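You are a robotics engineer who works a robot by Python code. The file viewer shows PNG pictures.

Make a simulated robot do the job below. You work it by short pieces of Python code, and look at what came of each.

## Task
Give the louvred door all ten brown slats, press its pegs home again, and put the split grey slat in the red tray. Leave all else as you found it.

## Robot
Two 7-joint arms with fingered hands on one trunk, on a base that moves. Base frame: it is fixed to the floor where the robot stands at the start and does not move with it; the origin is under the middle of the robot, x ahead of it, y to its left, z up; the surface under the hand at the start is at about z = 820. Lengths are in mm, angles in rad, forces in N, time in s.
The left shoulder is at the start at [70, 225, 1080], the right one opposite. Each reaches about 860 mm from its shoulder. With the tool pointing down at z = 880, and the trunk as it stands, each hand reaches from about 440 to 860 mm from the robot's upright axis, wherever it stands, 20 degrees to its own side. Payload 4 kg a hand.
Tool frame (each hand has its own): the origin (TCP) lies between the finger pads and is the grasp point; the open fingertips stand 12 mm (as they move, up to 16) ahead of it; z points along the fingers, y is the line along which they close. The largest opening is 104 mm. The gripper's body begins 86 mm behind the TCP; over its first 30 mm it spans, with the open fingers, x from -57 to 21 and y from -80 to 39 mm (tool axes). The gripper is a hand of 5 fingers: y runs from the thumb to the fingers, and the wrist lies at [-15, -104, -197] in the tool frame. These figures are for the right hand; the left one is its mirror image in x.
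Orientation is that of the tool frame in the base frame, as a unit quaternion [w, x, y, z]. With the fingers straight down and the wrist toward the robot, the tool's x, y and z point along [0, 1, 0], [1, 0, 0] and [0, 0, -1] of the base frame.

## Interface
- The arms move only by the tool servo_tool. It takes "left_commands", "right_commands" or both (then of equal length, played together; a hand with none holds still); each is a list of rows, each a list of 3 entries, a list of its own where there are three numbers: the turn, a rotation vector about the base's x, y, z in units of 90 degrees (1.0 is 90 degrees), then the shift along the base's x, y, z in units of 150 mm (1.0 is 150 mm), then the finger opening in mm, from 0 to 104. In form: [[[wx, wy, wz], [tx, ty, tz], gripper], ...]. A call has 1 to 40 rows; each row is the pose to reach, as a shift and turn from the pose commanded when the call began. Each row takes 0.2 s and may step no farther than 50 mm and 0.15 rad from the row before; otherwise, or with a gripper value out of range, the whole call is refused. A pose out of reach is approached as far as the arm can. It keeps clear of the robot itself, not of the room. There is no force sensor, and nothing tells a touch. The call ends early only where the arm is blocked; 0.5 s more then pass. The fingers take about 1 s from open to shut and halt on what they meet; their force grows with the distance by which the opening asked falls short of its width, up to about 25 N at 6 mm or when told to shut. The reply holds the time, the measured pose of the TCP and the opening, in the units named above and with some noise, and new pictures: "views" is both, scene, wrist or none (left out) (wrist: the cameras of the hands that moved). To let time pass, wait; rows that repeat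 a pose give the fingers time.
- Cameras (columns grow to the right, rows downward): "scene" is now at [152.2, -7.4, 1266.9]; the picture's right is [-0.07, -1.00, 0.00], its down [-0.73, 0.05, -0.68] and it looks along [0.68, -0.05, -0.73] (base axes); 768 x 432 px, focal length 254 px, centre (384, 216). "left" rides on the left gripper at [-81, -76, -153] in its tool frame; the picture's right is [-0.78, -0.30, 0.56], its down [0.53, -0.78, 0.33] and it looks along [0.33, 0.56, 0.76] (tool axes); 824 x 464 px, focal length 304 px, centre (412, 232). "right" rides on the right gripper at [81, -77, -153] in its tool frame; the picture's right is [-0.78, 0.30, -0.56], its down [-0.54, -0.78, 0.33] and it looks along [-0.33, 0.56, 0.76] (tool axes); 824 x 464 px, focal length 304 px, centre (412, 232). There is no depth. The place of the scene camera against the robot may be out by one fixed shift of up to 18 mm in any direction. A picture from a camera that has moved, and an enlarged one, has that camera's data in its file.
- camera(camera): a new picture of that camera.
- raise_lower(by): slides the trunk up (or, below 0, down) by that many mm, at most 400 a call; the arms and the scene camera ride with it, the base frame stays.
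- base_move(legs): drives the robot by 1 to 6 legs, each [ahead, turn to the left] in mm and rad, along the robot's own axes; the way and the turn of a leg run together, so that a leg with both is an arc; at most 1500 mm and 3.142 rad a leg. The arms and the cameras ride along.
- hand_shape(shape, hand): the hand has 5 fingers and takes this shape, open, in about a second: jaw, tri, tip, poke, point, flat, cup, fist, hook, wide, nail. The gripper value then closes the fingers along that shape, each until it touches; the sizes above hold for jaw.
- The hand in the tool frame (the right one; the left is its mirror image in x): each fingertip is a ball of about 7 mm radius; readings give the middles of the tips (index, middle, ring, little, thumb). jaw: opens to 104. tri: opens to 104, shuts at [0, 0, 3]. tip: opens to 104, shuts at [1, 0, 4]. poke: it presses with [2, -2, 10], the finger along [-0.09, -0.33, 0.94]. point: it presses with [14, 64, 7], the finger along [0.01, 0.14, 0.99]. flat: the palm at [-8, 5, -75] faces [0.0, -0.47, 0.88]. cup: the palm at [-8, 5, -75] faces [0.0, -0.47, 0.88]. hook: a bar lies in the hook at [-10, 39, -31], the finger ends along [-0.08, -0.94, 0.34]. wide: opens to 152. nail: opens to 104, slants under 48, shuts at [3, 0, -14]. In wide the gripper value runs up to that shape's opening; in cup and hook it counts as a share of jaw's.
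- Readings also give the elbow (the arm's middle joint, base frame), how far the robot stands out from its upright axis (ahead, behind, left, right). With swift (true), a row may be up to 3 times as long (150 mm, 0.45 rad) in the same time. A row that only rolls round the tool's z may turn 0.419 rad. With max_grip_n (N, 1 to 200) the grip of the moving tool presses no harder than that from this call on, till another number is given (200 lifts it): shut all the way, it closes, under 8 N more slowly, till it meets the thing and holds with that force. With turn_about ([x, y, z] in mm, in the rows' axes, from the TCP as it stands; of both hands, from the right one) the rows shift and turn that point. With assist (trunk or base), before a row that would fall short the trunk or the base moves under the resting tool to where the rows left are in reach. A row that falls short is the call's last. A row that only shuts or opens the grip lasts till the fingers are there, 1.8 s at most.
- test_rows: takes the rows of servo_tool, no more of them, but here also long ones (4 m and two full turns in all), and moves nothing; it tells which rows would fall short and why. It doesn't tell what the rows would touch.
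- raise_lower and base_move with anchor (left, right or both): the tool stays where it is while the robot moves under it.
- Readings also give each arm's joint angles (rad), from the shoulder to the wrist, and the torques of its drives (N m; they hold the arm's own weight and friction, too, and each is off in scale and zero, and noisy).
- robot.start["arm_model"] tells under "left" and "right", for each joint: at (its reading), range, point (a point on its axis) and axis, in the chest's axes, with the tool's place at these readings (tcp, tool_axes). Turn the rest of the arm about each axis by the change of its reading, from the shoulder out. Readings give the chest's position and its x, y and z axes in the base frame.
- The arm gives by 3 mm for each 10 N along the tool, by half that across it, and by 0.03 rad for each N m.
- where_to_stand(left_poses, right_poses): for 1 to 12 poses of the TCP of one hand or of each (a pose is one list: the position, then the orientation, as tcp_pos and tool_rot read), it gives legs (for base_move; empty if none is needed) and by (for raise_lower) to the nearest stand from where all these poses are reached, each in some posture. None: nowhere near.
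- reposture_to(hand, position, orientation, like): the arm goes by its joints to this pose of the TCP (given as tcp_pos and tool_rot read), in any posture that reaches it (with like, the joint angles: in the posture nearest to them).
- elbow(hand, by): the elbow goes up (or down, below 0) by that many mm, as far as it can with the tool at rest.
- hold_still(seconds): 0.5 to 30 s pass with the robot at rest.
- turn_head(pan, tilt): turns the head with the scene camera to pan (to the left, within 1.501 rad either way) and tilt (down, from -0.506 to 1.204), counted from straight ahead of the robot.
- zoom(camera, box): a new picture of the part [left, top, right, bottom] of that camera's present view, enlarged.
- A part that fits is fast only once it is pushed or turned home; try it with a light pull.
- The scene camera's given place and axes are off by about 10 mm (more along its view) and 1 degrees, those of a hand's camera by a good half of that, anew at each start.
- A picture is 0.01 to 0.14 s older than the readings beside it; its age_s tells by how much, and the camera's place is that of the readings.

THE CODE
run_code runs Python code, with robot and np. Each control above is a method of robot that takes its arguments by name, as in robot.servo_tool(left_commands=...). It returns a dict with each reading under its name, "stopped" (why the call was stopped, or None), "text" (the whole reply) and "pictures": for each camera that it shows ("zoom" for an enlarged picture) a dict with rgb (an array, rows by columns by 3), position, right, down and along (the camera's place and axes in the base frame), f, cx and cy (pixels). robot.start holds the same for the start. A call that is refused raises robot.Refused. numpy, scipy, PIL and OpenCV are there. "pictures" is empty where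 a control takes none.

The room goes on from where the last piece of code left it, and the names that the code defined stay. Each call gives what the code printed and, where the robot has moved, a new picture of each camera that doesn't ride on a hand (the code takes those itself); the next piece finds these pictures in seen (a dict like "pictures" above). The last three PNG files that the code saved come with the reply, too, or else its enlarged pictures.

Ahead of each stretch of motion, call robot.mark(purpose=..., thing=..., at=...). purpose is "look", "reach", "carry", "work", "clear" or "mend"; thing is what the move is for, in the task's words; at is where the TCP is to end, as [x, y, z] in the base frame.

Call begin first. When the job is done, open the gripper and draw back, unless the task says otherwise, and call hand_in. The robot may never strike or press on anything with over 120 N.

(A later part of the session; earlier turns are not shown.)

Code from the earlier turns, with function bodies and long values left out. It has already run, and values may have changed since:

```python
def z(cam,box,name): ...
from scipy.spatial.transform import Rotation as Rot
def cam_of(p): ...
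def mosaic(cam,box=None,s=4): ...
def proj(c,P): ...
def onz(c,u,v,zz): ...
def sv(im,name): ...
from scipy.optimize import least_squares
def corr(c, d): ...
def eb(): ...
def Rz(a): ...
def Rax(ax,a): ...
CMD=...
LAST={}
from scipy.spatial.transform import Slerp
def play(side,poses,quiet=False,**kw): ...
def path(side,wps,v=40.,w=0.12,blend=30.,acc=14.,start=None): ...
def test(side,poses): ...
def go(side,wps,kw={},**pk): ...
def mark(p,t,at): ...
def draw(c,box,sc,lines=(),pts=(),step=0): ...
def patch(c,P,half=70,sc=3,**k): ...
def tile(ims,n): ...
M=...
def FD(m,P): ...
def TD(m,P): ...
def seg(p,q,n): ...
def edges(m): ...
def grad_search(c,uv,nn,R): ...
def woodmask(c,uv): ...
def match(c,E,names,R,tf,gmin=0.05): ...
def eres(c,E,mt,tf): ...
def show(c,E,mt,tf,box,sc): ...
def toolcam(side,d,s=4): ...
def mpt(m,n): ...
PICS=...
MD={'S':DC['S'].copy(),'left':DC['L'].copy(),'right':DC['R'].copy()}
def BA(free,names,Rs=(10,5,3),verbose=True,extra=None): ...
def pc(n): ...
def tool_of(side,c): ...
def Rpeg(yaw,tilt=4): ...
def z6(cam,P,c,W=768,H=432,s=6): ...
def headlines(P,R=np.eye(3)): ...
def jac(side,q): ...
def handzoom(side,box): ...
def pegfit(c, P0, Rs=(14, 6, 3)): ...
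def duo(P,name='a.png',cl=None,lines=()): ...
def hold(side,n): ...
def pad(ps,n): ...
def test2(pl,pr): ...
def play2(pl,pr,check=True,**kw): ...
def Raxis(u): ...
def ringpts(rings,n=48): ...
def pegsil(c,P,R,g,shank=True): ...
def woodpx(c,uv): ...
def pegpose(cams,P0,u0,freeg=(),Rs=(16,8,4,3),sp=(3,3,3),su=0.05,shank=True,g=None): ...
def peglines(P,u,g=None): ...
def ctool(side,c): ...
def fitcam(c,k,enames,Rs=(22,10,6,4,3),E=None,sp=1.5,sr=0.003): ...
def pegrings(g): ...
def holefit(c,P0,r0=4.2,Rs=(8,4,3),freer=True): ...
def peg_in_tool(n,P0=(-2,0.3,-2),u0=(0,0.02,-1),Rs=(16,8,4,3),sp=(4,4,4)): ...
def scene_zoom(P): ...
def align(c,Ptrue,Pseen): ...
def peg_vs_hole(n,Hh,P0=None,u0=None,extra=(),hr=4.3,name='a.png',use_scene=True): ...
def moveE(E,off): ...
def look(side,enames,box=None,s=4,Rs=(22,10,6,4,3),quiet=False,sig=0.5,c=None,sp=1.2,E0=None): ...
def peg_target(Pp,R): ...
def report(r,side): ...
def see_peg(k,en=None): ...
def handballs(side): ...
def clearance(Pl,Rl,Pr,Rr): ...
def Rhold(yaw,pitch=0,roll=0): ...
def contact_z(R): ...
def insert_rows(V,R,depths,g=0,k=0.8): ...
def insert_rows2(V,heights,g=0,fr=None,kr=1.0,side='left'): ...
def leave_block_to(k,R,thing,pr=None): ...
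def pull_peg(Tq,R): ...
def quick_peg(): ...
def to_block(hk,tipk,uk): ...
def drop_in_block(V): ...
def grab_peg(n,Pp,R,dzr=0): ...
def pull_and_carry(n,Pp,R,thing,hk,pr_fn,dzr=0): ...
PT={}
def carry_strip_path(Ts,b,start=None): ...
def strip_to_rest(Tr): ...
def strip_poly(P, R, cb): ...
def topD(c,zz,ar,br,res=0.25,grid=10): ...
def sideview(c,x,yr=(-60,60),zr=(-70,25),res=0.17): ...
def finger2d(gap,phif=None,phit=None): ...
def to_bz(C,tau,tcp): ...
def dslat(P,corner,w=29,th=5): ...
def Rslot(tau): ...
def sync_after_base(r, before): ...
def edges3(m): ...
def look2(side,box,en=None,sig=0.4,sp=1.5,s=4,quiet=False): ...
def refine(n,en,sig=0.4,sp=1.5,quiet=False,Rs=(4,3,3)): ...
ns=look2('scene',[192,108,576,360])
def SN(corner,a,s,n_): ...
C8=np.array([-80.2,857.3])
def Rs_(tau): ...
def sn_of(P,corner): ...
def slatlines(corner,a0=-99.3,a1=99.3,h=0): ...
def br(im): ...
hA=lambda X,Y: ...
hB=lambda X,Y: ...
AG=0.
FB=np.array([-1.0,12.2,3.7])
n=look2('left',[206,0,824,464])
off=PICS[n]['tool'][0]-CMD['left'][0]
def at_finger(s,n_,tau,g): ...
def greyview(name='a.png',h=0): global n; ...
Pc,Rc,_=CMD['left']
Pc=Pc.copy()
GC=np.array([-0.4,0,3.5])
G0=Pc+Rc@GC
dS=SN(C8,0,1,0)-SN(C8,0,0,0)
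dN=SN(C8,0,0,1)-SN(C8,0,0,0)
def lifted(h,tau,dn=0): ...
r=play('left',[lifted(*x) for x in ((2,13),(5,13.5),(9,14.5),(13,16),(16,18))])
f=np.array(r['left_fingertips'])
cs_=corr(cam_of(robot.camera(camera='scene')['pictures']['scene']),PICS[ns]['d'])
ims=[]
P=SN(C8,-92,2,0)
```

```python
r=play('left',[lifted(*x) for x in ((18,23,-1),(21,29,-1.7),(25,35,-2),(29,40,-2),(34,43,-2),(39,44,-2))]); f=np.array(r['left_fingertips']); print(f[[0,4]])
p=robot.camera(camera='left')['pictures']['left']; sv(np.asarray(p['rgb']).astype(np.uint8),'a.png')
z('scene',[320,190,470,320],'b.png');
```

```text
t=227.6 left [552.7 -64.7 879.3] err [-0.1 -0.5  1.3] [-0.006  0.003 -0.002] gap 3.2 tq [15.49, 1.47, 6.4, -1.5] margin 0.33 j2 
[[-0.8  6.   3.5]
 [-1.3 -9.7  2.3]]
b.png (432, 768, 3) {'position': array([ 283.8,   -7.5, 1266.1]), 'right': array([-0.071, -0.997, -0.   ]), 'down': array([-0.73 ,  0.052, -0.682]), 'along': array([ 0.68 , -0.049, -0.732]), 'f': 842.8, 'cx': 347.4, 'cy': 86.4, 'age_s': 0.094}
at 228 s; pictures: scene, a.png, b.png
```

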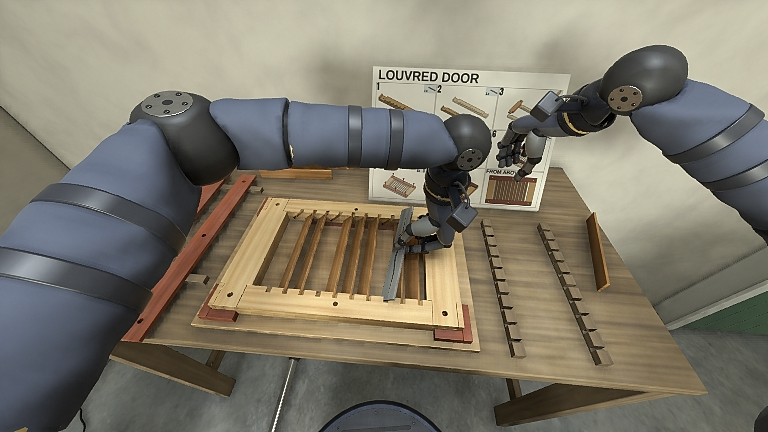

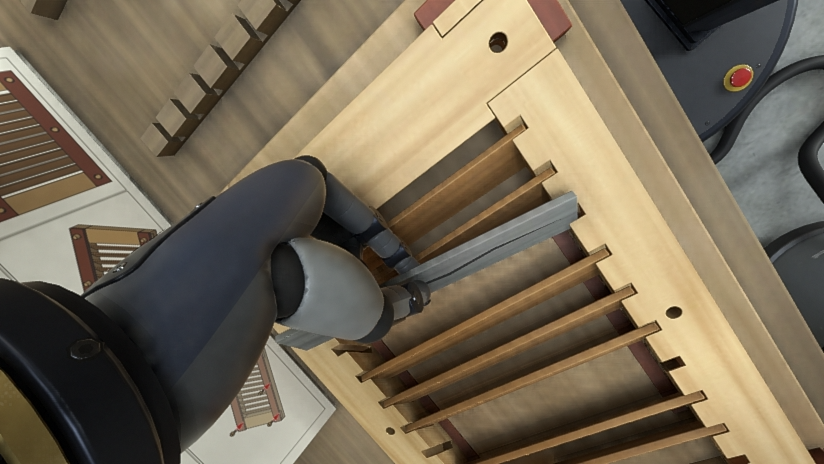

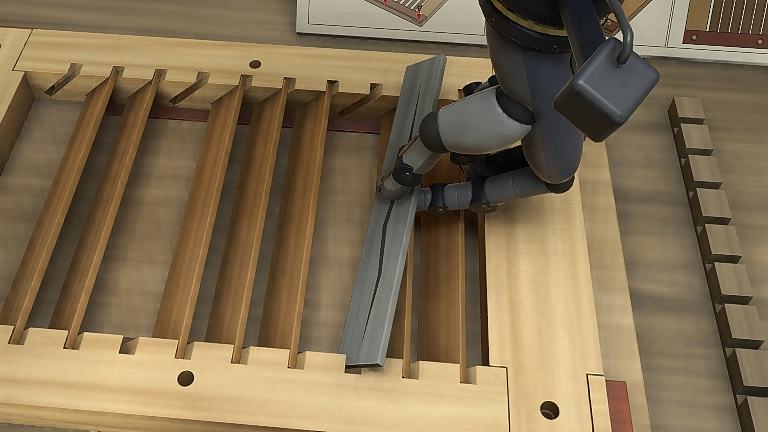

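```python
r=play('left',[lifted(*x) for x in ((44,44,-2),(50,44,-2),(57,44,-1.5),(63,44,0),(68,44,3))]); f=np.array(r['left_fingertips']); print(f[[0,4]])
p=robot.camera(camera='left')['pictures']['left']; sv(np.asarray(p['rgb']).astype(np.uint8),'a.png')
z('scene',[320,180,490,320],'b.png');
```

```text
t=228.8 left [551.7 -81.3 904. ] err [ 1.3 -0.3  2. ] [-0.006  0.003 -0.002] gap 2.8 tq [14.83, 0.73, 5.97, -1.19] margin 0.28 j2 
[[-0.9  6.   3.9]
 [-1.2 -9.2  3. ]]
b.png (432, 768, 3) {'position': array([ 283.8,   -7.8, 1267.5]), 'right': array([-0.071, -0.997, -0.   ]), 'down': array([-0.73 ,  0.052, -0.682]), 'along': array([ 0.68 , -0.048, -0.732]), 'f': 782.6, 'cx': 319.2, 'cy': 111.1, 'age_s': 0.109}
at 229 s; pictures: scene, a.png, b.png
```

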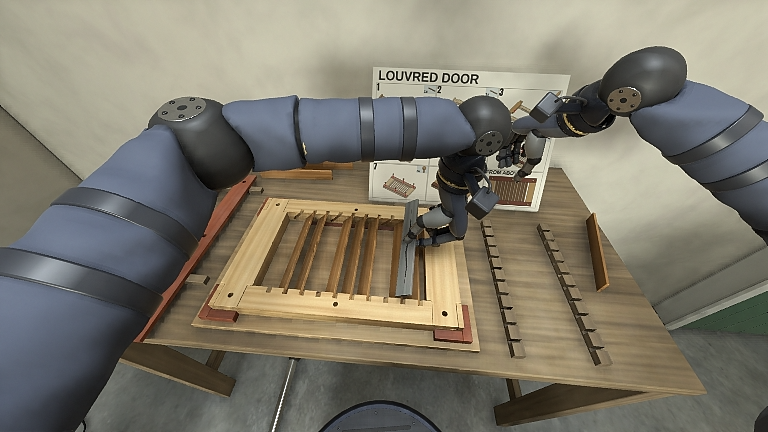

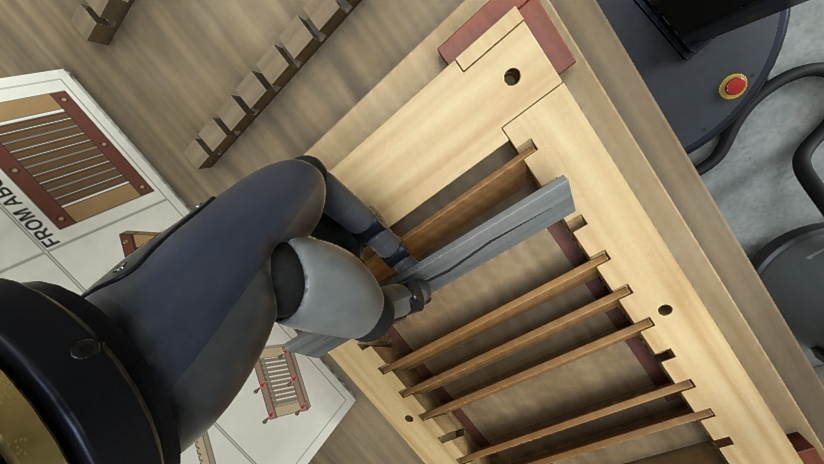

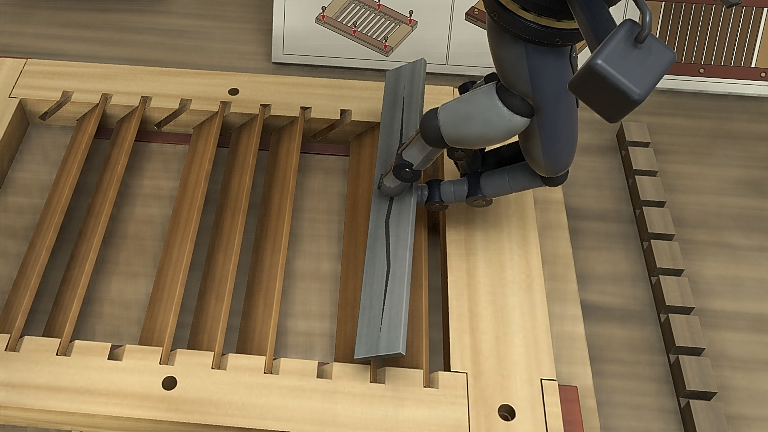

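```python
SL=dict(L=198.8,W=29.0,T=5.0)
# slat frame: x along its length, y up its width, z out of its upper face
def slat_fit_pts(obs,P0,R0_,sp=10,sr=0.3):
    def un(x): return P0+x[:3],Rot.from_rotvec(x[3:]).as_matrix()@R0_
    def f(x):
        P,R=un(x); return np.r_[np.concatenate([(proj(c,P+R@(np.array(k)*[SL['L']/2,SL['W']/2,SL['T']/2]))-uv)/sg for c,k,uv,sg in obs]),x[:3]/sp,x[3:]/sr]
    s=least_squares(f,np.zeros(6)); return (*un(s.x),np.round(s.fun[:-6],1))
eA=FD(M,[1,0,0])-FD(M,[0,0,0]); RSLOT=np.stack([eA,dS,np.cross(eA,dS)],1); print(RSLOT[:,2]@dN)
cz=corr(cam_of(robot.zoom(camera='scene',box=[320,180,490,320])['pictures']['zoom']),PICS[ns]['d'])
ch_=corr(cam_of(robot.camera(camera='left')['pictures']['left']),MD['left'])
sg=np.sign(RSLOT[:,2]@dN)
ob=[(cz,(-1,-1,sg),(355,358),1),(cz,(-1,1,sg),(401,352),1),(cz,(1,-1,sg),(387,70),1),(cz,(1,1,sg),(424,60),1),(ch_,(-1,1,sg),(568,179),1),(ch_,(-1,-1,sg),(574,210),1),(ch_,(1,-1,sg),(322,357),1)]
Ps,Rs,e=slat_fit_pts(ob,CMD['left'][0]-dS*8,RSLOT); print(TD(M,Ps),e); print(Rs)
Pt,Rt,_=CMD['left']; Pk=Rt.T@(Ps-Pt); Rk=Rt.T@Rs; print(Pk); print(Rk)
def slat_corners(P,R): return P+np.array([[i,j,k] for i in(-1,1) for j in(-1,1) for k in(-1,1)])*[SL['L']/2,SL['W']/2,SL['T']/2]@R.T
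print(TD(M,slat_corners(Ps,Rs)))
c=pc('l16'); 
for nm,(X,Y) in (('floor nl',(434,371)),): print(nm,TD(M,onz(c,824+2*X,2*Y,821.5)))
print('floor fl',TD(M,onz(pc('S1'),300+702/1.4,500+76/1.4,821.5)),'floor fr',TD(M,onz(pc('S1'),300+838/1.4,500+88/1.4,821.5)))
```

```text
-0.9999999999999608
[   0.433 -117.722  894.758] [ 0.4  0.8  0.7  0.6 -0.6  3.1 -1.  -0.5 -0.9  0.9  1.3  0.6 -3.7  0.9]
[[ 0.977 -0.211 -0.039]
 [-0.191 -0.768 -0.611]
 [ 0.099  0.604 -0.791]]
[1.114 0.289 9.809]
[[ 0.994 -0.103  0.047]
 [-0.032  0.147  0.989]
 [-0.109 -0.984  0.143]]
[[ -97.013  -99.709  878.119]
 [ -96.773 -102.761  874.166]
 [ -99.927 -122.634  895.64 ]
 [ -99.687 -125.686  891.686]
 [ 100.553 -109.758  897.83 ]
 [ 100.792 -112.81   893.876]
 [  97.639 -132.683  915.35 ]
 [  97.878 -135.735  911.397]]
floor nl [ 45.361 548.483 821.5  ]
floor fl [286.804 549.444 821.5  ] floor fr [282.247 464.344 821.5  ]
at 229 s; pictures: 882_zoom.png
```

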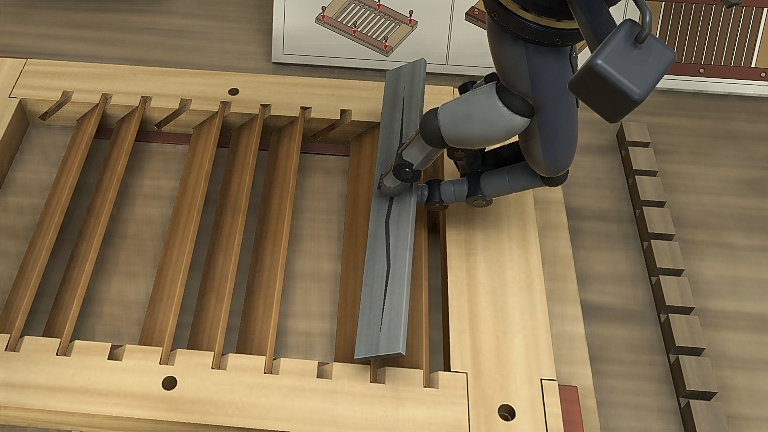

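```python
def Rslat(incl):  # slat frame for an inclination from the horizontal, top edge to the right
    return Rax(eA,np.radians(45-incl))@RSLOT
print(Rslat(52)[:,1])
Rs_t=Rslat(46); Rt_t=Rs_t@Rk.T
Pc_t=FD(M,[160,512,0.]); Pc_t[2]=822.5-(slat_corners(np.zeros(3),Rs_t)[:,2].min()); Tt=Pc_t-Rt_t@Pk; print(TD(M,Tt))
P0=CMD['left'][0]; m1=P0*.8+Tt*.2; m1[2]=930; m2=Tt*.9+P0*.1; m2[2]=915
sl=Slerp([0,1],Rot.from_matrix([CMD['left'][1],Rt_t]))
ps=path('left',[(m1,sl(.2).as_matrix(),0),(m2,sl(.9).as_matrix(),0),(Tt+[0,0,30],Rt_t,0,20),(Tt+[0,0,6],Rt_t,0,10)],v=38,blend=25,acc=9)
t=test('left',ps+[(Tt,Rt_t,0)]); print(len(ps),t[:150])
mark('carry','split grey slat',Tt)
if t.startswith('every'):
    r=play('left',ps)
    p=robot.camera(camera='left')['pictures']['left']; sv(np.asarray(p['rgb']).astype(np.uint8),'a.png')
```

```text
[-0.087 -0.609  0.788]
[159.969 506.495 842.867]
25 left hand would fall short: row 19, 20, 21, 22, 23, 24, 25, 26 (row 19: joint 4 at its end (1 is at the shoulder); short by 11.0 mm and 0.0 rad; no cl
at 229 s; pictures: scene
```

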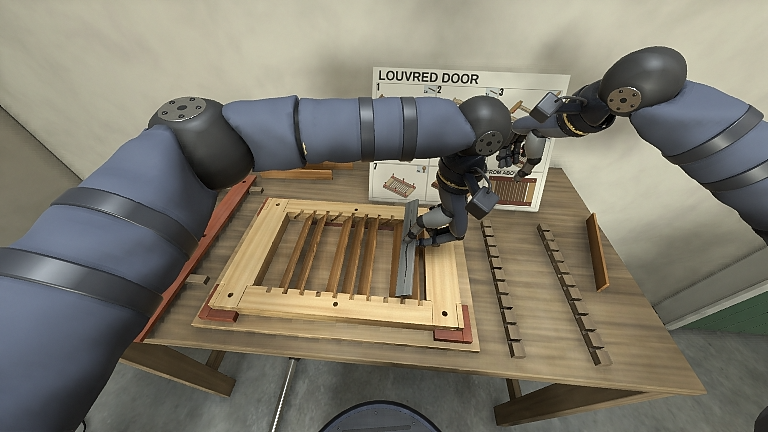

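```python
Rt_t=Rz(0.035)@Rslot(40); Rs_t=Rt_t@Rk; print(np.degrees(np.arcsin(Rs_t[2,1])))
Pc_t=FD(M,[153,508,822.5+14.5*Rs_t[2,1]+2.5*abs(Rs_t[2,2])]); Tt=Pc_t-Rt_t@Pk; print(TD(M,Tt)); print(TD(M,slat_corners(Pc_t,Rs_t))[[0,3,4,7]])
m1=P0*.8+Tt*.2; m1[2]=930; m2=Tt*.9+P0*.1; m2[2]=915
sl=Slerp([0,1],Rot.from_matrix([CMD['left'][1],Rt_t]))
ps=path('left',[(m1,sl(.2).as_matrix(),0),(m2,sl(.9).as_matrix(),0),(Tt+[0,0,42],Rt_t,0,20),(Tt+[0,0,16],Rt_t,0,10)],v=38,blend=25,acc=9)
t=test('left',ps+[(Tt,Rt_t,0)]); print(len(ps),t[:250])
mark('carry','split grey slat',Tt)
if t.startswith('every'):
    r=play('left',ps)
    p=robot.camera(camera='left')['pictures']['left']; sv(np.asarray(p['rgb']).astype(np.uint8),'a.png')
```

```text
41.24663246754631
[152.1   501.881 841.622]
[[ 55.08  521.588 815.925]
 [ 53.202 496.579 831.321]
 [252.798 519.421 836.522]
 [250.92  494.412 851.918]]
25 left hand would fall short: row 22, 23, 24, 25, 26 (row 22: joint 4 at its end (1 is at the shoulder); short by 5.0 mm and 0.0 rad; no clear posture reaches the last pose from here; it does with the base 100.0 mm ahead and 0.0 to the left; it does wi
at 229 s; pictures: scene
```

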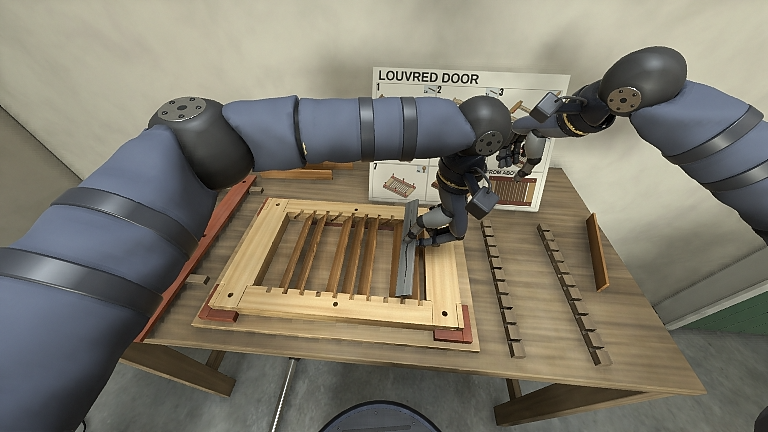

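```python
eB=FD(M,[0,1,0])-FD(M,[0,0,0])
Rt_t=Rax(eB,np.radians(-3))@Rz(0.035)@Rslot(43); Rs_t=Rt_t@Rk
Pc_t=FD(M,[153,508,822.5+14.5*Rs_t[2,1]+2.5*abs(Rs_t[2,2])]); Tt=Pc_t-Rt_t@Pk; print(TD(M,Tt)); print(TD(M,slat_corners(Pc_t,Rs_t))[[0,3,4,7]])
m1=P0*.8+Tt*.2; m1[2]=930; m2=Tt*.9+P0*.1; m2[2]=920
sl=Slerp([0,1],Rot.from_matrix([CMD['left'][1],Rt_t]))
ps=path('left',[(m1,sl(.2).as_matrix(),0),(m2,sl(.9).as_matrix(),0),(Tt+[0,0,50],Rt_t,0,20),(Tt+[0,0,20],Rt_t,0,10)],v=38,blend=25,acc=9)
t=test('left',ps+[(Tt,Rt_t,0)]); print(len(ps),t[:150])
mark('carry','split grey slat',Tt)
if t.startswith('every'):
    r=play('left',ps)
    p=robot.camera(camera='left')['pictures']['left']; sv(np.asarray(p['rgb']).astype(np.uint8),'a.png')
```

```text
[151.729 501.486 840.661]
[[ 56.076 522.506 811.161]
 [ 53.491 496.726 825.116]
 [252.509 519.274 841.577]
 [249.924 493.494 855.532]]
25 every row is in reach
left fingertips at the last pose, as now bent (base frame): [[789.0, 515.0, 835.0], [792.0, 478.0, 887.0], [808.0, 473.0, 894.0]
t=234.2 left [789.4 517.  861.9] err [-0.5  0.   1.2] [-0.004 -0.003 -0.003] gap 4.3 tq [18.08, 0.31, 3.04, -0.35] margin 0.46 j4
at 234 s; pictures: scene, a.png
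```

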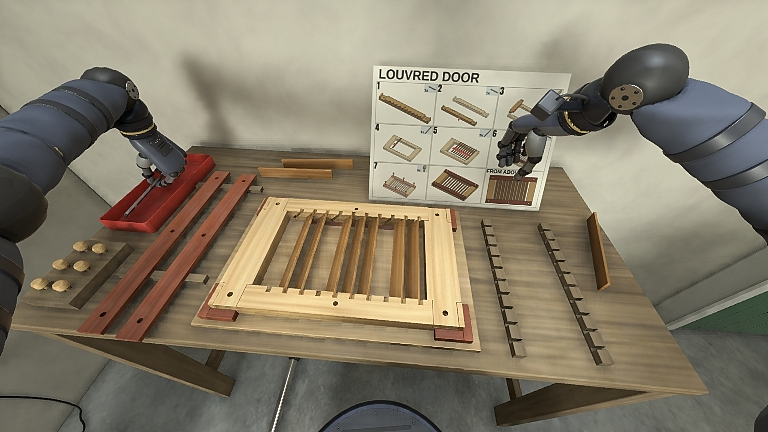

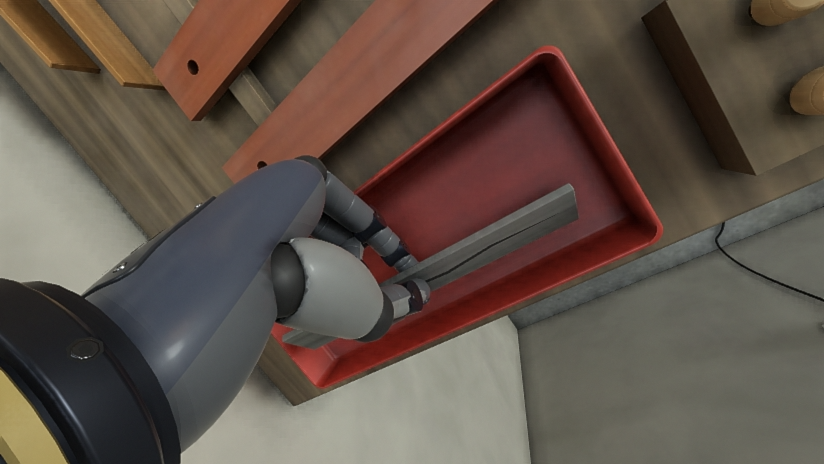

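```python
T2=Tt+eB*7-eA*2+[0,0,4]
ps=[(Tt+(T2-Tt)*f+[0,0,dz],Rt_t,0) for f,dz in ((.3,13),(.6,7),(.9,3),(1,0))]
t=test('left',ps); print(t[:100])
if t.startswith('every'):
    r=play('left',ps)
    mark('clear','split grey slat',T2+[0,0,50])
    r=play('left',[(T2+[0,0,3],Rt_t,10),(T2+[0,0,7],Rt_t,22),(T2-eB*3+[0,0,12],Rt_t,30),(T2-eB*7+[0,0,20],Rt_t,32)])
    p=robot.camera(camera='left')['pictures']['left']; sv(np.asarray(p['rgb']).astype(np.uint8),'a.png')
```

```text
every row is in reach
left fingertips at the last pose, as now bent (base frame): [[788.0, 521.0, 83
t=235.3 left [789.8 523.7 847.5] err [ 0.9 -0.5  2.8] [-0.004 -0.003 -0.003] gap 4.3 tq [18.29, 0.67, 2.87, -0.33] margin 0.42 j4 
t=236.6 left [787.  517.8 867.1] err [-0.9  0.5  2.4] [-0.005 -0.003 -0.003] gap 29.9 tq [17.78, -0.8, 3.32, -0.7] margin 0.49 j4
at 237 s; pictures: scene, a.png
```

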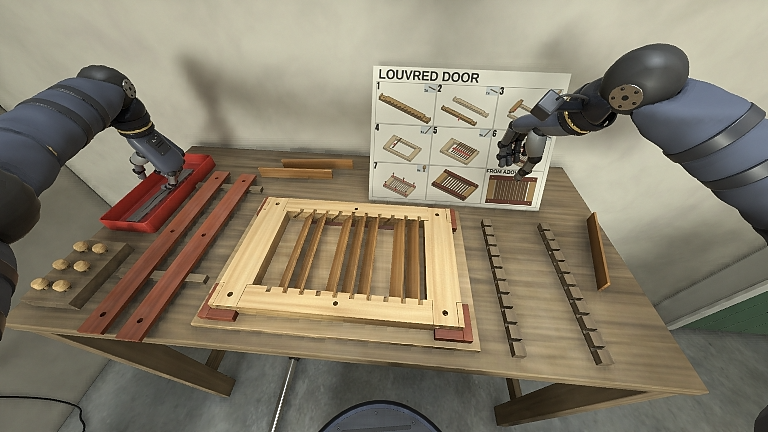

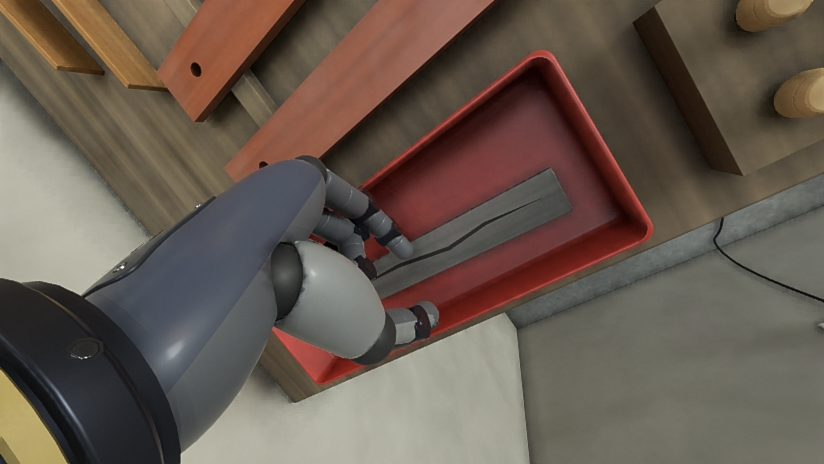

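```python
def slat_edges(P,R,c,nl=44,nw=7):
    h=np.array([SL['L'],SL['W'],SL['T']])/2; v=R.T@(c['position']-P); vis={(ax,s):s*v[ax]>h[ax] for ax in range(3) for s in(-1,1)}
    E={}
    for ax in range(3):
        o=[i for i in range(3) if i!=ax]
        for s0 in(-1,1):
            for s1 in(-1,1):
                a,b=vis[(o[0],s0)],vis[(o[1],s1)]
                if a or b:
                    p=np.zeros(3); p[o[0]]=s0*h[o[0]]; p[o[1]]=s1*h[o[1]]
                    if a!=b: p[o[0]]-=s0*0.12; p[o[1]]-=s1*0.12
                    q=p.copy(); p[ax]=-h[ax]*(0.97 if ax==0 else 0.8); q[ax]=-p[ax]
                    E['%s%d_%d_%d'%('c' if a and b else 's',ax,s0,s1)]=seg(p,q,(nl,nw,3)[ax])
    return E
def slat_fit(cams,P0,R0_,sp=(3,3,3),sr=(0.1,0.05,0.05),Rs=(14,8,5,3,3),crease=0.25,free_L=False):
    # priors and steps in the slat's own axes
    x=np.zeros(6); sg0=np.r_[sp,sr]
    un=lambda x:(P0+R0_@x[:3],R0_@Rot.from_rotvec(x[3:]).as_matrix())
    for Rr in Rs:
        P,R=un(x); ms=[]
        for c in cams:
            E=slat_edges(P,R,c); ppm=c['f']/((P-c['position'])@c['along']); rr=max(2.5,Rr*ppm/6)
            mt=match(c,E,[k for k in E if k[0]=='s' or Rr<=3],rr,lambda Q:Q@R.T+P,gmin=0.04); ms.append((c,E,mt,max(1,rr/4)))
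        def f(x):
            P,R=un(x); r=[]
            for c,E,mt,sg in ms:
                for m in mt:
                    e=eres(c,E,[m],lambda Q:Q@R.T+P)/sg; w=(crease if m[0][0]=='c' else 0.6)*(1.0 if m[0][1]=='0' else 1.6)
                    r.append(np.sign(e)*np.sqrt(np.log1p(e**2))*w)
            return np.r_[np.concatenate(r),x/sg0]
        s=least_squares(f,x,x_scale=[1,1,1,.03,.01,.01]); x=s.x
    P,R=un(x); q=[]
    for c,E,mt,sg in ms:
        e=eres(c,E,[m for m in mt if m[0][0]=='s'],lambda Q:Q@R.T+P); q.append((len(e),int((abs(e)<1).sum())))
    return P,R,q,ms,np.sqrt(np.diag(np.linalg.inv(s.jac.T@s.jac)))
def slat_lines(P,R,c): return [np.array([v[0][0],v[0][-1]])@R.T+P for k,v in slat_edges(P,R,c).items()]
def standing(p_l,p_r):
    # from the near face's top corners
    x=(p_l-p_r)*[1,1,0]; x/=np.linalg.norm(x); R=np.stack([x,[0,0,1.],np.cross(x,[0,0,1.])],1)
    P=(p_l+p_r)/2+R[:,2]*2.5; P[2]=818.4+14.5; return P,R
PA,RA=standing(PT['A_tl'],PT['A_tr']); PB,RB_=standing(PT['B_tl'],PT['B_tr']); print(TD(M,PA),RA[:,2],TD(M,PB))
def pick_pose(P,R,tilt=9,d=7.5,side='left'):
    yaw=np.degrees(np.arctan2(R[1,2],R[0,2])); Rt=Rpeg(yaw,tilt)
    return P+[0,0,14.5-d]-Rt@np.array([-0.6 if side=='left' else 0.6,-0.6,3.1]),Rt
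Ta,Ra=pick_pose(PA,RA); print(Ta)
P0=CMD['left'][0]; mid=P0*.5+Ta*.5; mid[2]=915; sl=Slerp([0,1],Rot.from_matrix([CMD['left'][1],Ra]))
mark('reach','brown slat',Ta)
r=go('left',[(P0+[-6,-8,35],sl(0.05).as_matrix(),30,20),(mid-[15,0,0],sl(.55).as_matrix(),24),(Ta+[0,0,45],Ra,20),(Ta+[0,0,24],Ra,20,12)],v=40,blend=25)
def plain(side,box,s=4):
    c=mosaic(side,box,s); c['box']=[v*s for v in box]; return c
n=look2('left',[206,0,824,464],quiet=False)
ns=look2('scene',[192,108,576,360])
Pa,Ra_s,q,ms,sd=slat_fit([pc(n),pc(ns)],PA,RA,sp=(3,0.7,3),sr=(0.003,0.02,0.002)); print(TD(M,Pa),Ra_s[:,2],q,sd)
sv(draw(pc(n),[1200,100,2800,1500],0.6,lines=slat_lines(Pa,Ra_s,pc(n))),'a.png')
```

```text
[256.041 190.808 832.9  ] [ 0.996 -0.088  0.   ] [304.893 142.687 832.9  ]
[849.312 195.265 843.056]
t=241.2 left [849.9 193.7 867.9] err [ 0.6 -1.6  0.8] [-0.001 -0.006  0.004] gap 19.4 tq [16.98, 0.22, 7.1, 0.56] margin 1.02 j3 
l41 d-md [0. 0. 0. 0. 0. 0.] n 0 inl 0 {'railL': [0.0, 0.0, 0.0], 'railR': [0.0, 0.0, 0.0], 'stileF': [0.0, 0.0, 0.0], 'stileN': [0.0, 0.0, 0.0]}
   tool [849.918 192.355 867.96 ] -cmd [ 0.606 -2.91   0.904] [ 0.001 -0.006  0.   ]
s42 d-md [-0.459 -0.514  1.223 -0.    -0.    -0.001] n 416 inl 408 {'railL': [0.0, 0.1, -0.1], 'railR': [-0.1, 0.0, 0.1], 'stileF': [0.3, -0.1, 0.3], 'stileN': [-0.3, -0.1, -0.2]}
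[253.733 189.612 833.93 ] [ 0.996 -0.093 -0.003] [(86, 76), (108, 62)] [0.051 0.158 0.094 0.002 0.001 0.002]
at 241 s; pictures: scene, a.png
```

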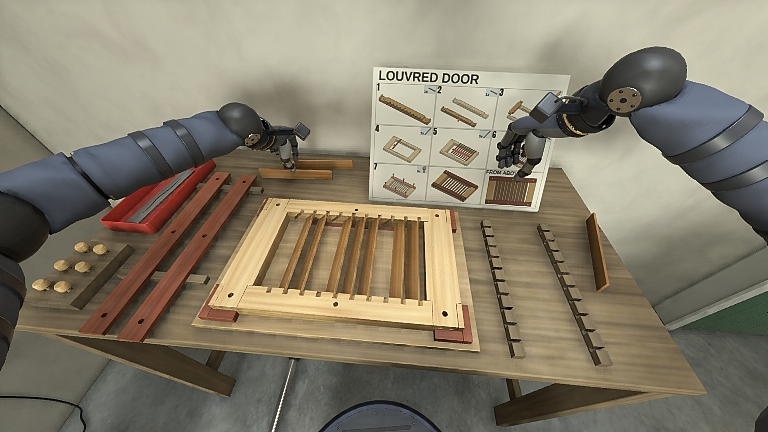

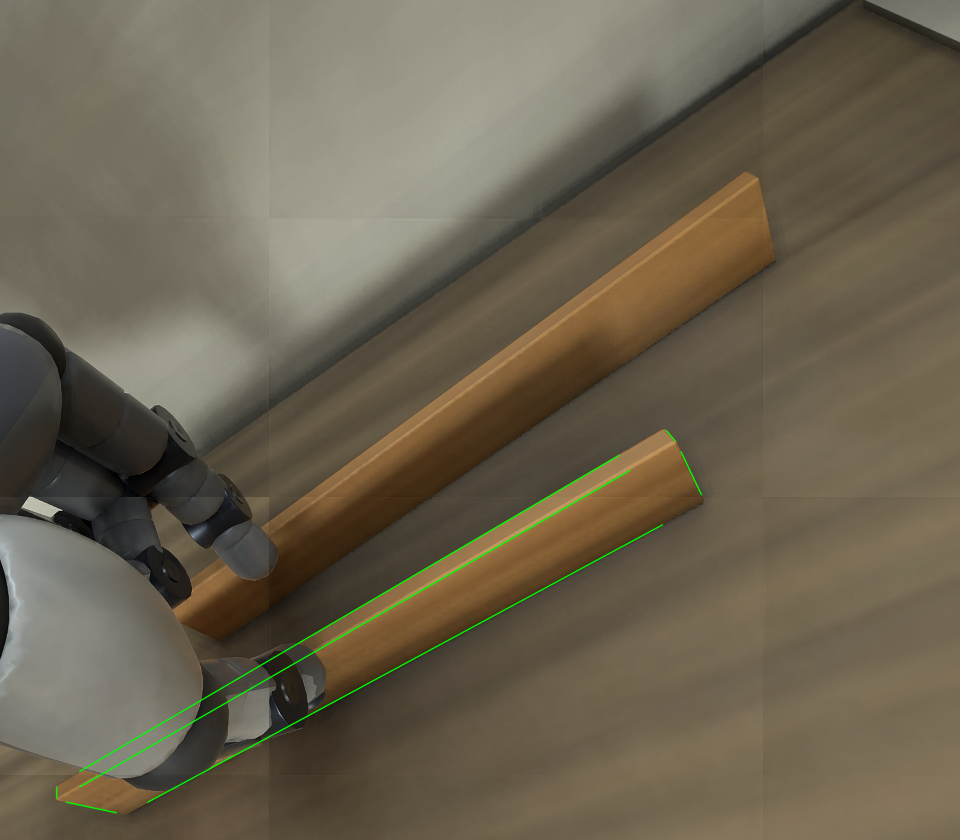

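```python
import inspect
cs=mosaic('scene',None,2); sv(br(cs['rgb']),'a.png')
cl=mosaic('left',None,2); sv(br(cl['rgb']),'b.png')
print(LAST['text'])
```

```text
time: 241.2
left_tcp_pos: [849.9, 193.7, 867.9]
left_tool_rot: [0.06, 0.734, 0.675, 0.055]
left_finger_gap: 19.4
left_shape: tip
left_fingertips: [[0.1, 16.6, 4.1], [9.3, -3.8, -47.5], [24.5, -7.6, -55.9], [36.1, -8.0, -62.3], [0.4, -17.6, 2.6]]
left_joint angles: [1.489, 0.665, -1.546, 1.398, 0.934, -0.927, 0.857]
left_joint torques: [16.98, 0.22, 7.1, 0.56, -0.56, 0.54, 0.08]
left_elbow: [473.1, 413.8, 1058.4]
right_tcp_pos: [671.3, -289.0, 965.0]
right_tool_rot: [0.0, 0.628, 0.778, 0.0]
right_finger_gap: 28.6
right_shape: jaw
right_fingertips: [[6.0, 21.9, 3.8], [-11.5, 21.9, 3.6], [-26.8, 21.6, 0.0], [-43.2, 23.6, -11.5], [-0.4, -23.0, 3.5]]
right_joint angles: [1.276, 1.129, -0.944, 1.95, -1.894, 1.393, -2.606]
right_joint torques: [11.13, 2.81, 5.43, 0.07, -0.42, -0.96, -0.01]
right_elbow: [356.0, -513.6, 1049.0]
left joints allow a turn about the tool's z of: [1.396, -1.745]
trunk travel left (down, up): [-574.0, 366.0]
robot x, y, heading: [132.9, -1.0, 0.0]
stands out: [756.0, 270.0, 481.0, 593.0]
chest position: [131.7, 0.3, 1080.5]
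chest axes: [[1.0, 0.0001, -0.0002], [-0.0001, 1.0, 0.0], [0.0002, 0.0, 1.0]]
head pan, tilt: [-0.072, 0.82]
at 241 s; pictures: a.png, b.png
```

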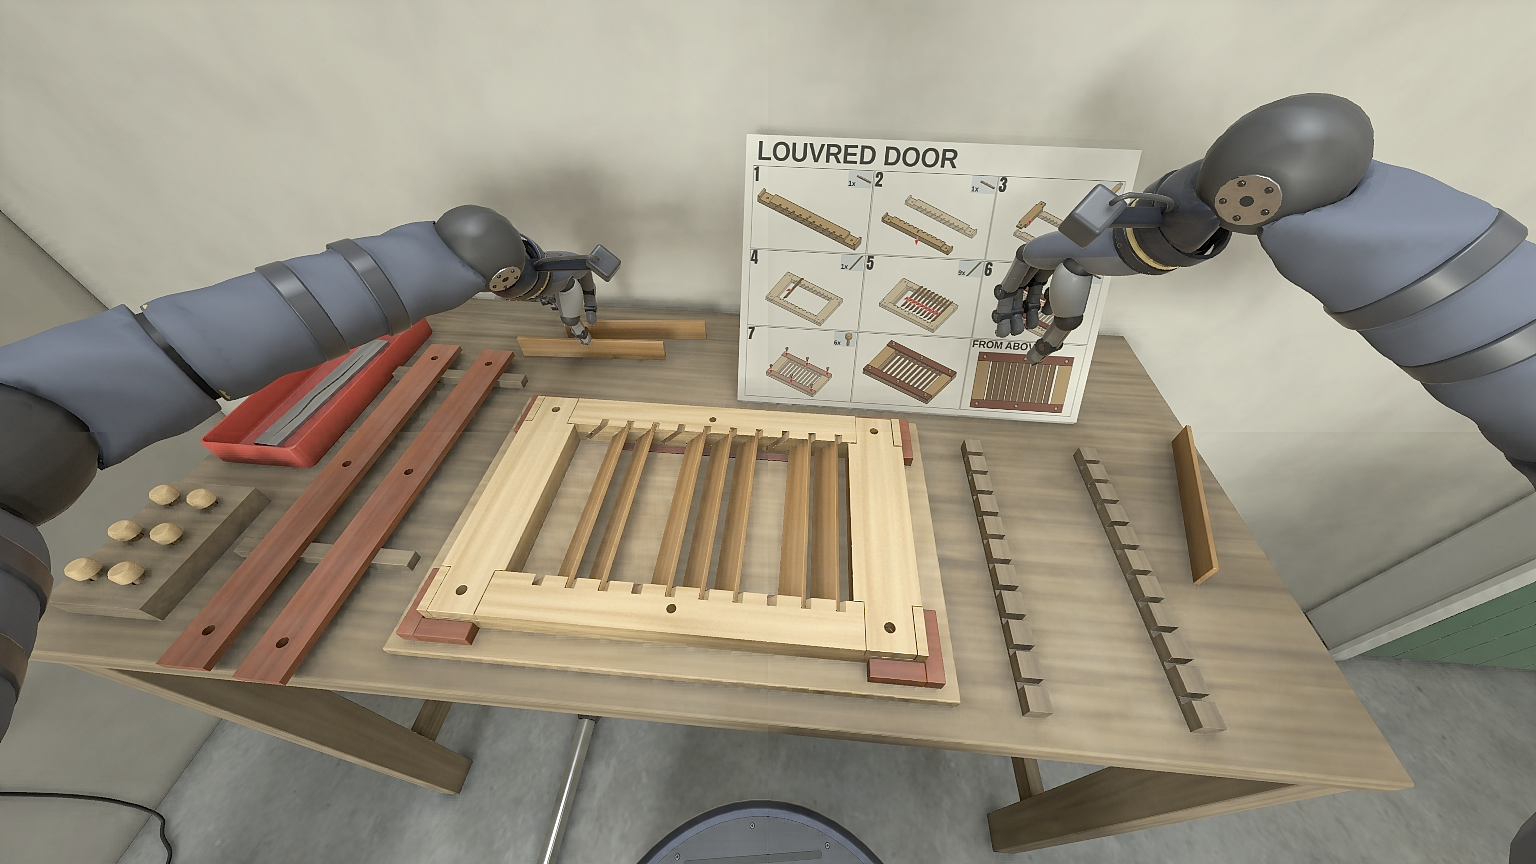

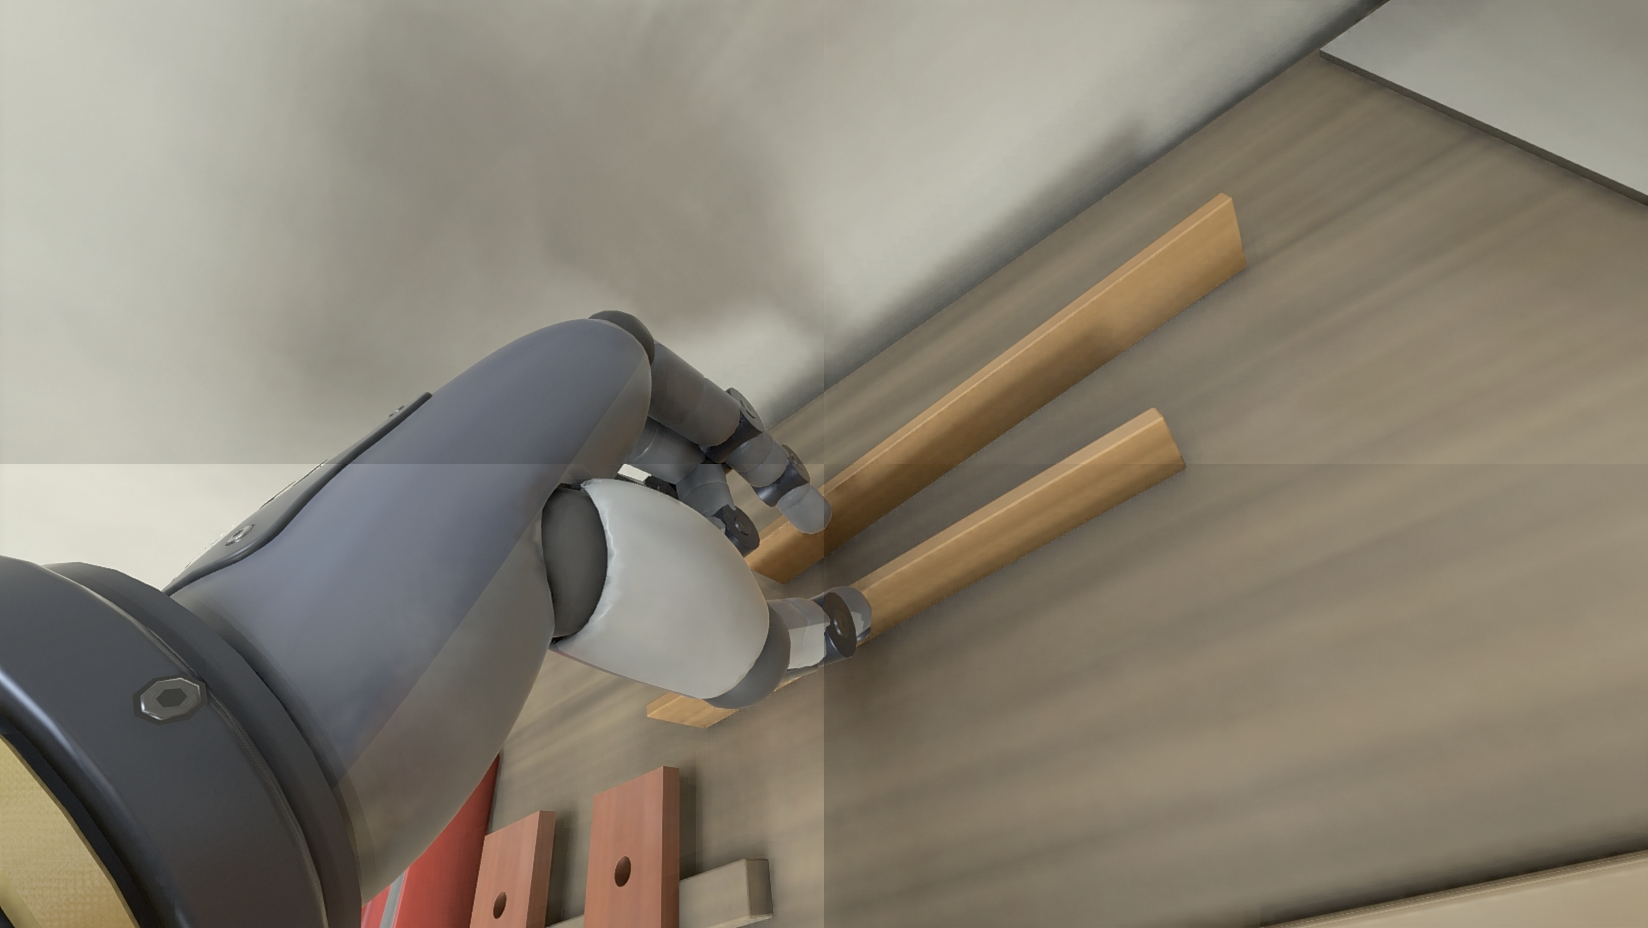

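```python
T,R=pick_pose(Pa,Ra_s); dtc=PICS['l41']['tool'][0]-PICS['l41']['cmd'][0]; dR=Rot.from_matrix(PICS['l41']['tool'][1]@PICS['l41']['cmd'][1].T).as_rotvec()
print(T,dtc,dR,T-dtc,Ta)
Tg=T-dtc
mark('reach','brown slat',Tg)
ps=path('left',[(Tg+[0,0,8],Ra,19),(Tg,Ra,16)],v=12,w=0.1,blend=5,acc=6)
print(len(ps),test('left',ps))
r=play('left',ps,max_grip_n=12)
cl=mosaic('left',[300,150,620,400],4); c=corr(cl,MD['left'])
sv(br(draw(c,[1200,700,2480,1600],1,lines=slat_lines(Pa,Ra_s,c))),'a.png')
cz=scene_zoom(Pa); sv(br(cz['rgb']),'b.png'); print(r['left_fingertips'])
```

```text
[846.861 194.407 844.086] [ 0.606 -2.91   0.904] [ 0.001 -0.006  0.   ] [846.255 197.317 843.182] [849.312 195.265 843.056]
4 every row is in reach
left fingertips at the last pose, as now bent (base frame): [[864.0, 196.0, 843.0], [836.0, 207.0, 890.0], [833.0, 223.0, 899.0], [832.0, 234.0, 904.0], [829.0, 199.0, 839.0]]
t=242.2 left [846.2 196.1 842.2] err [-0.1 -1.2 -1. ] [ 0.001 -0.005  0.003] gap 14.9 tq [17.09, 0.86, 6.8, 0.51] margin 0.98 j3 
[[0.1, 13.8, 3.7], [9.3, -3.8, -47.5], [24.5, -7.6, -55.9], [36.1, -8.0, -62.3], [-0.5, -15.9, 3.0]]
at 242 s; pictures: scene, a.png, b.png
```

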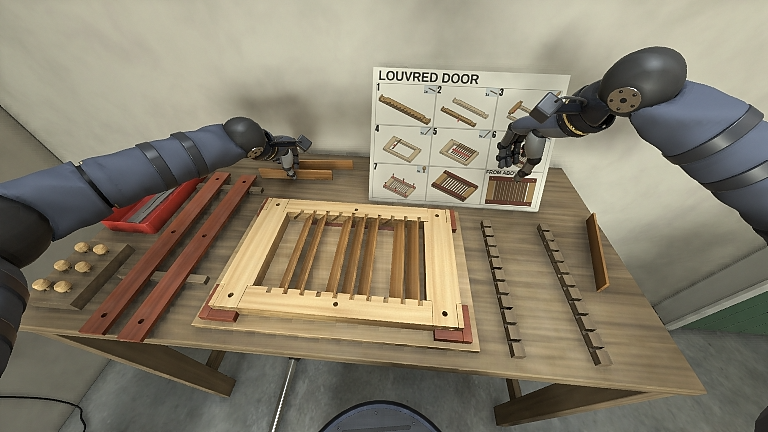

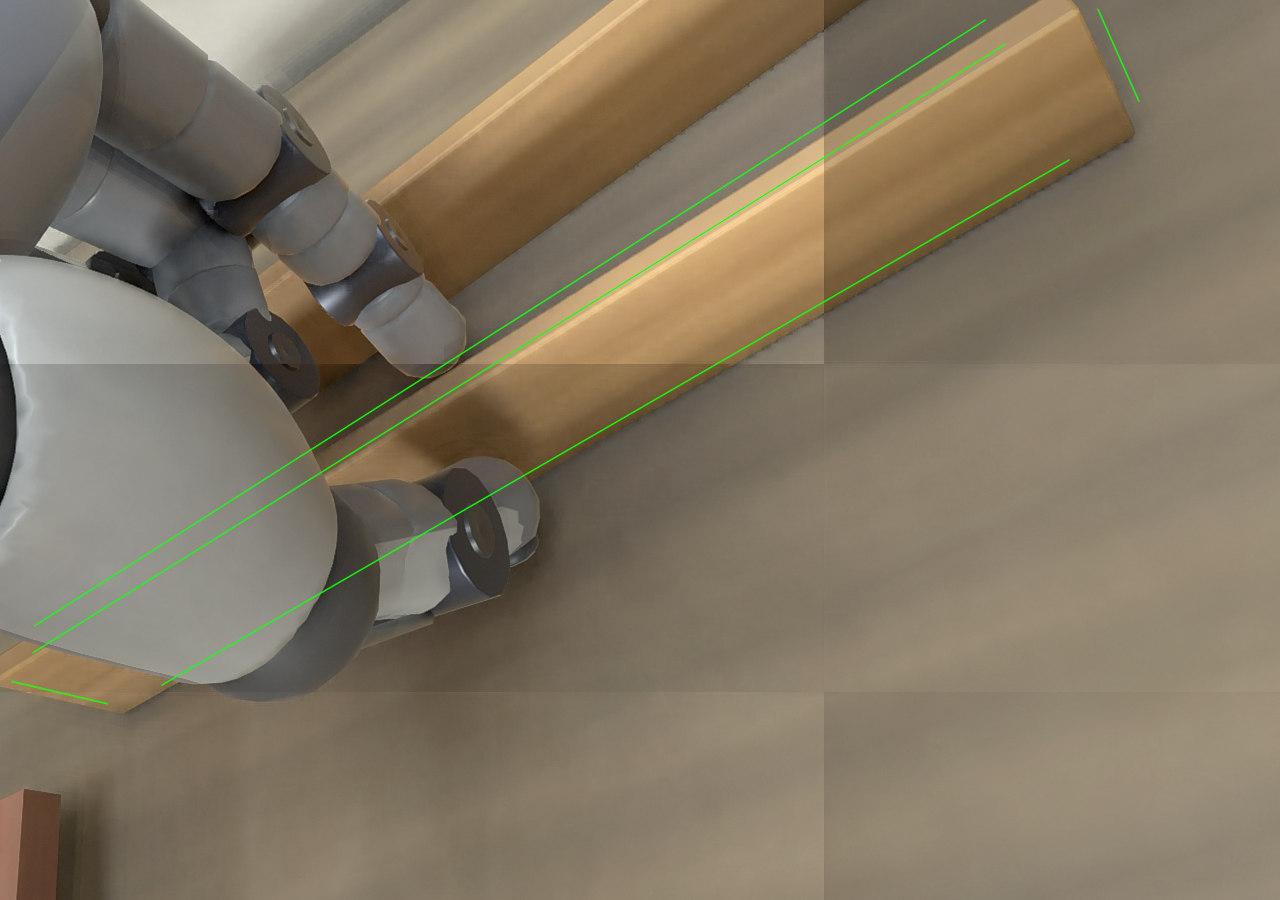

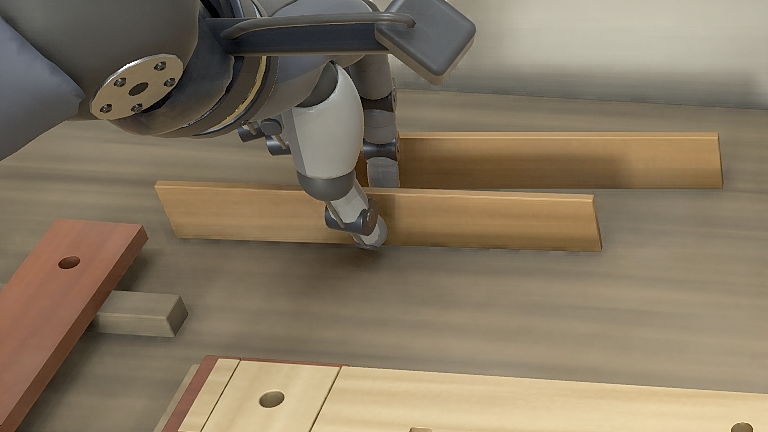

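```python
def slat_in_tool(side,Pt0,Rt0,box=None,sp=(3,3,3),sr=(0.1,0.05,0.05),Rs=(14,8,5,3,3),name='a.png'):
    c=mosaic(side,box,4); ct=ctool(side,c)
    if box: ct['box']=[v*4 for v in box]
    P,R,q,ms,sd=slat_fit([ct],Pt0,Rt0,sp,sr,Rs)
    print('slat in tool',P,'axes\n',R.T,q,'sd',sd)
    uv=proj(ct,slat_corners(P,R)); b=[max(uv[:,0].min()-60,0),max(uv[:,1].min()-60,0),min(uv[:,0].max()+60,3296),min(uv[:,1].max()+60,1856)]
    sv(br(draw(ct,b,min(1,1400/(b[2]-b[0])),lines=slat_lines(P,R,ct))),name)
    return P,R,ct
Pt0=Ra.T@(Pa-T+0); Rt0=Ra.T@Ra_s
print(Pt0)
Pt,Rt,ct=slat_in_tool('left',Pt0,Rt0,[206,100,824,464])
```

```text
[-0.599 -1.698 10.013]
slat in tool [-0.511 -1.771  9.566] axes
 [[ 1.     0.014  0.008]
 [ 0.005  0.17  -0.985]
 [-0.015  0.985  0.17 ]] [(72, 65)] sd [0.109 0.37  0.261 0.005 0.003 0.005]
at 242 s; pictures: a.png
```

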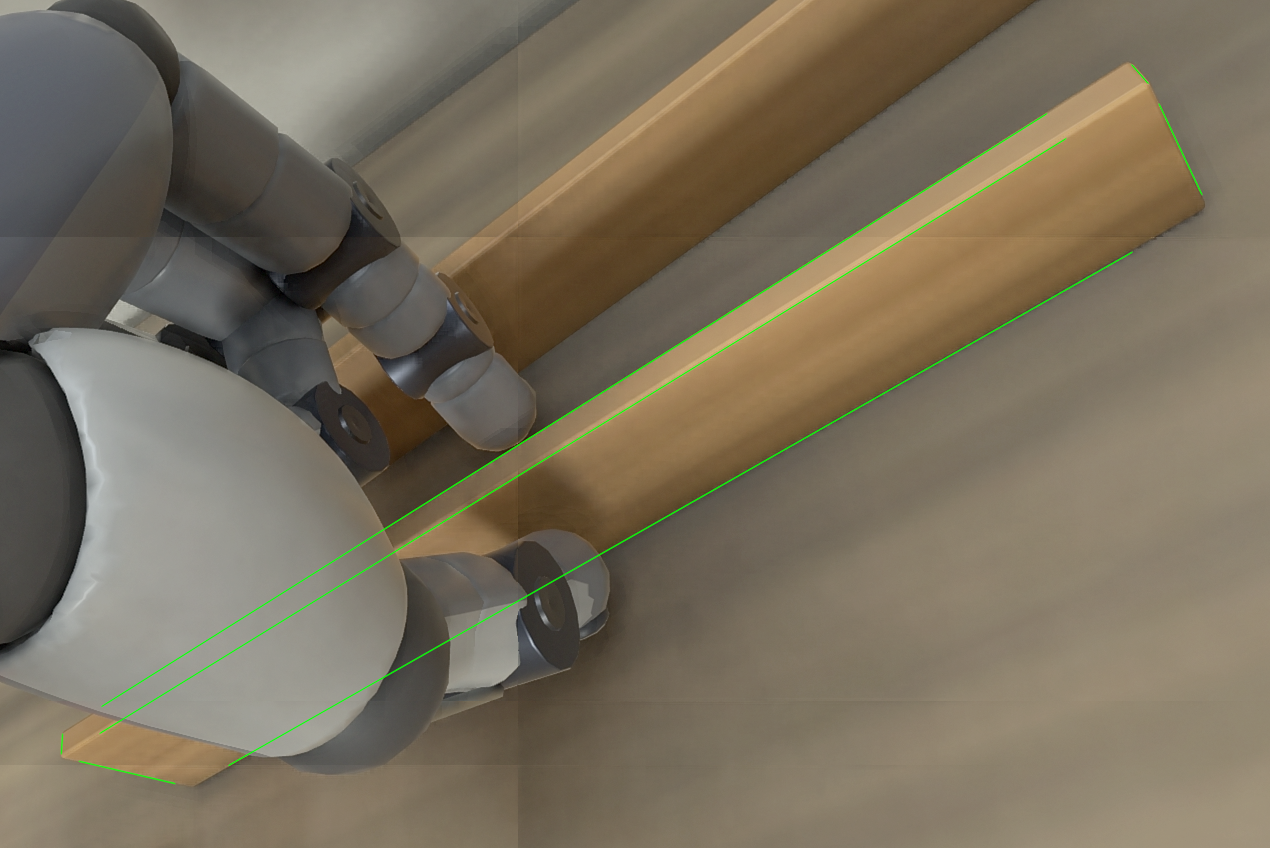

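```python
P,R,_=CMD['left']
ps=[(P,R,8),(P,R,0),(P,R,0),(P,R,0)]
r=play('left',ps,max_grip_n=12)
print(r['left_fingertips'])
C1=np.array([124.3-0.9,857.3]); C4=np.array([37.1-0.9,857.3])
mark('carry','brown slat',SN(C1,0,30,-2.5))
ps=path('left',[(P+[0,0,12],R,0),(P+[-25,-2,50],R,0)],v=22,w=0.1,blend=8,acc=7)
r=play('left',ps)
print(r['left_fingertips'])
Pt,Rt,ct=slat_in_tool('left',Pt,Rt,[206,100,824,464])
cz=scene_zoom(CMD['left'][0]); sv(br(cz['rgb']),'b.png')
```

```text
t=244.0 left [846.4 196.3 842.6] err [ 0.1 -1.  -0.6] [ 0.001 -0.005  0.003] gap 9.7 tq [17.37, 0.35, 6.66, 0.19] margin 0.98 j3 
[[-0.7, 8.4, 2.2], [7.9, -3.3, -57.7], [24.7, -6.5, -63.5], [37.4, -6.0, -69.9], [0.2, -7.0, 1.5]]
t=245.3 left [821.3 194.  892.9] err [ 0.  -1.3 -0.3] [ 0.002 -0.006  0.005] gap 9.9 tq [16.69, 0.17, 6.98, -0.34] margin 0.96 j4 
[[-0.7, 8.4, 2.2], [7.9, -3.3, -57.7], [26.0, -5.1, -64.3], [36.8, -4.9, -70.5], [-1.0, -7.4, 0.7]]
slat in tool [ 0.378 -2.901  1.98 ] axes
 [[ 0.999  0.051  0.001]
 [-0.003  0.073 -0.997]
 [-0.051  0.996  0.073]] [(69, 62)] sd [0.12  0.603 0.417 0.006 0.003 0.005]
at 245 s; pictures: scene, a.png, b.png
```

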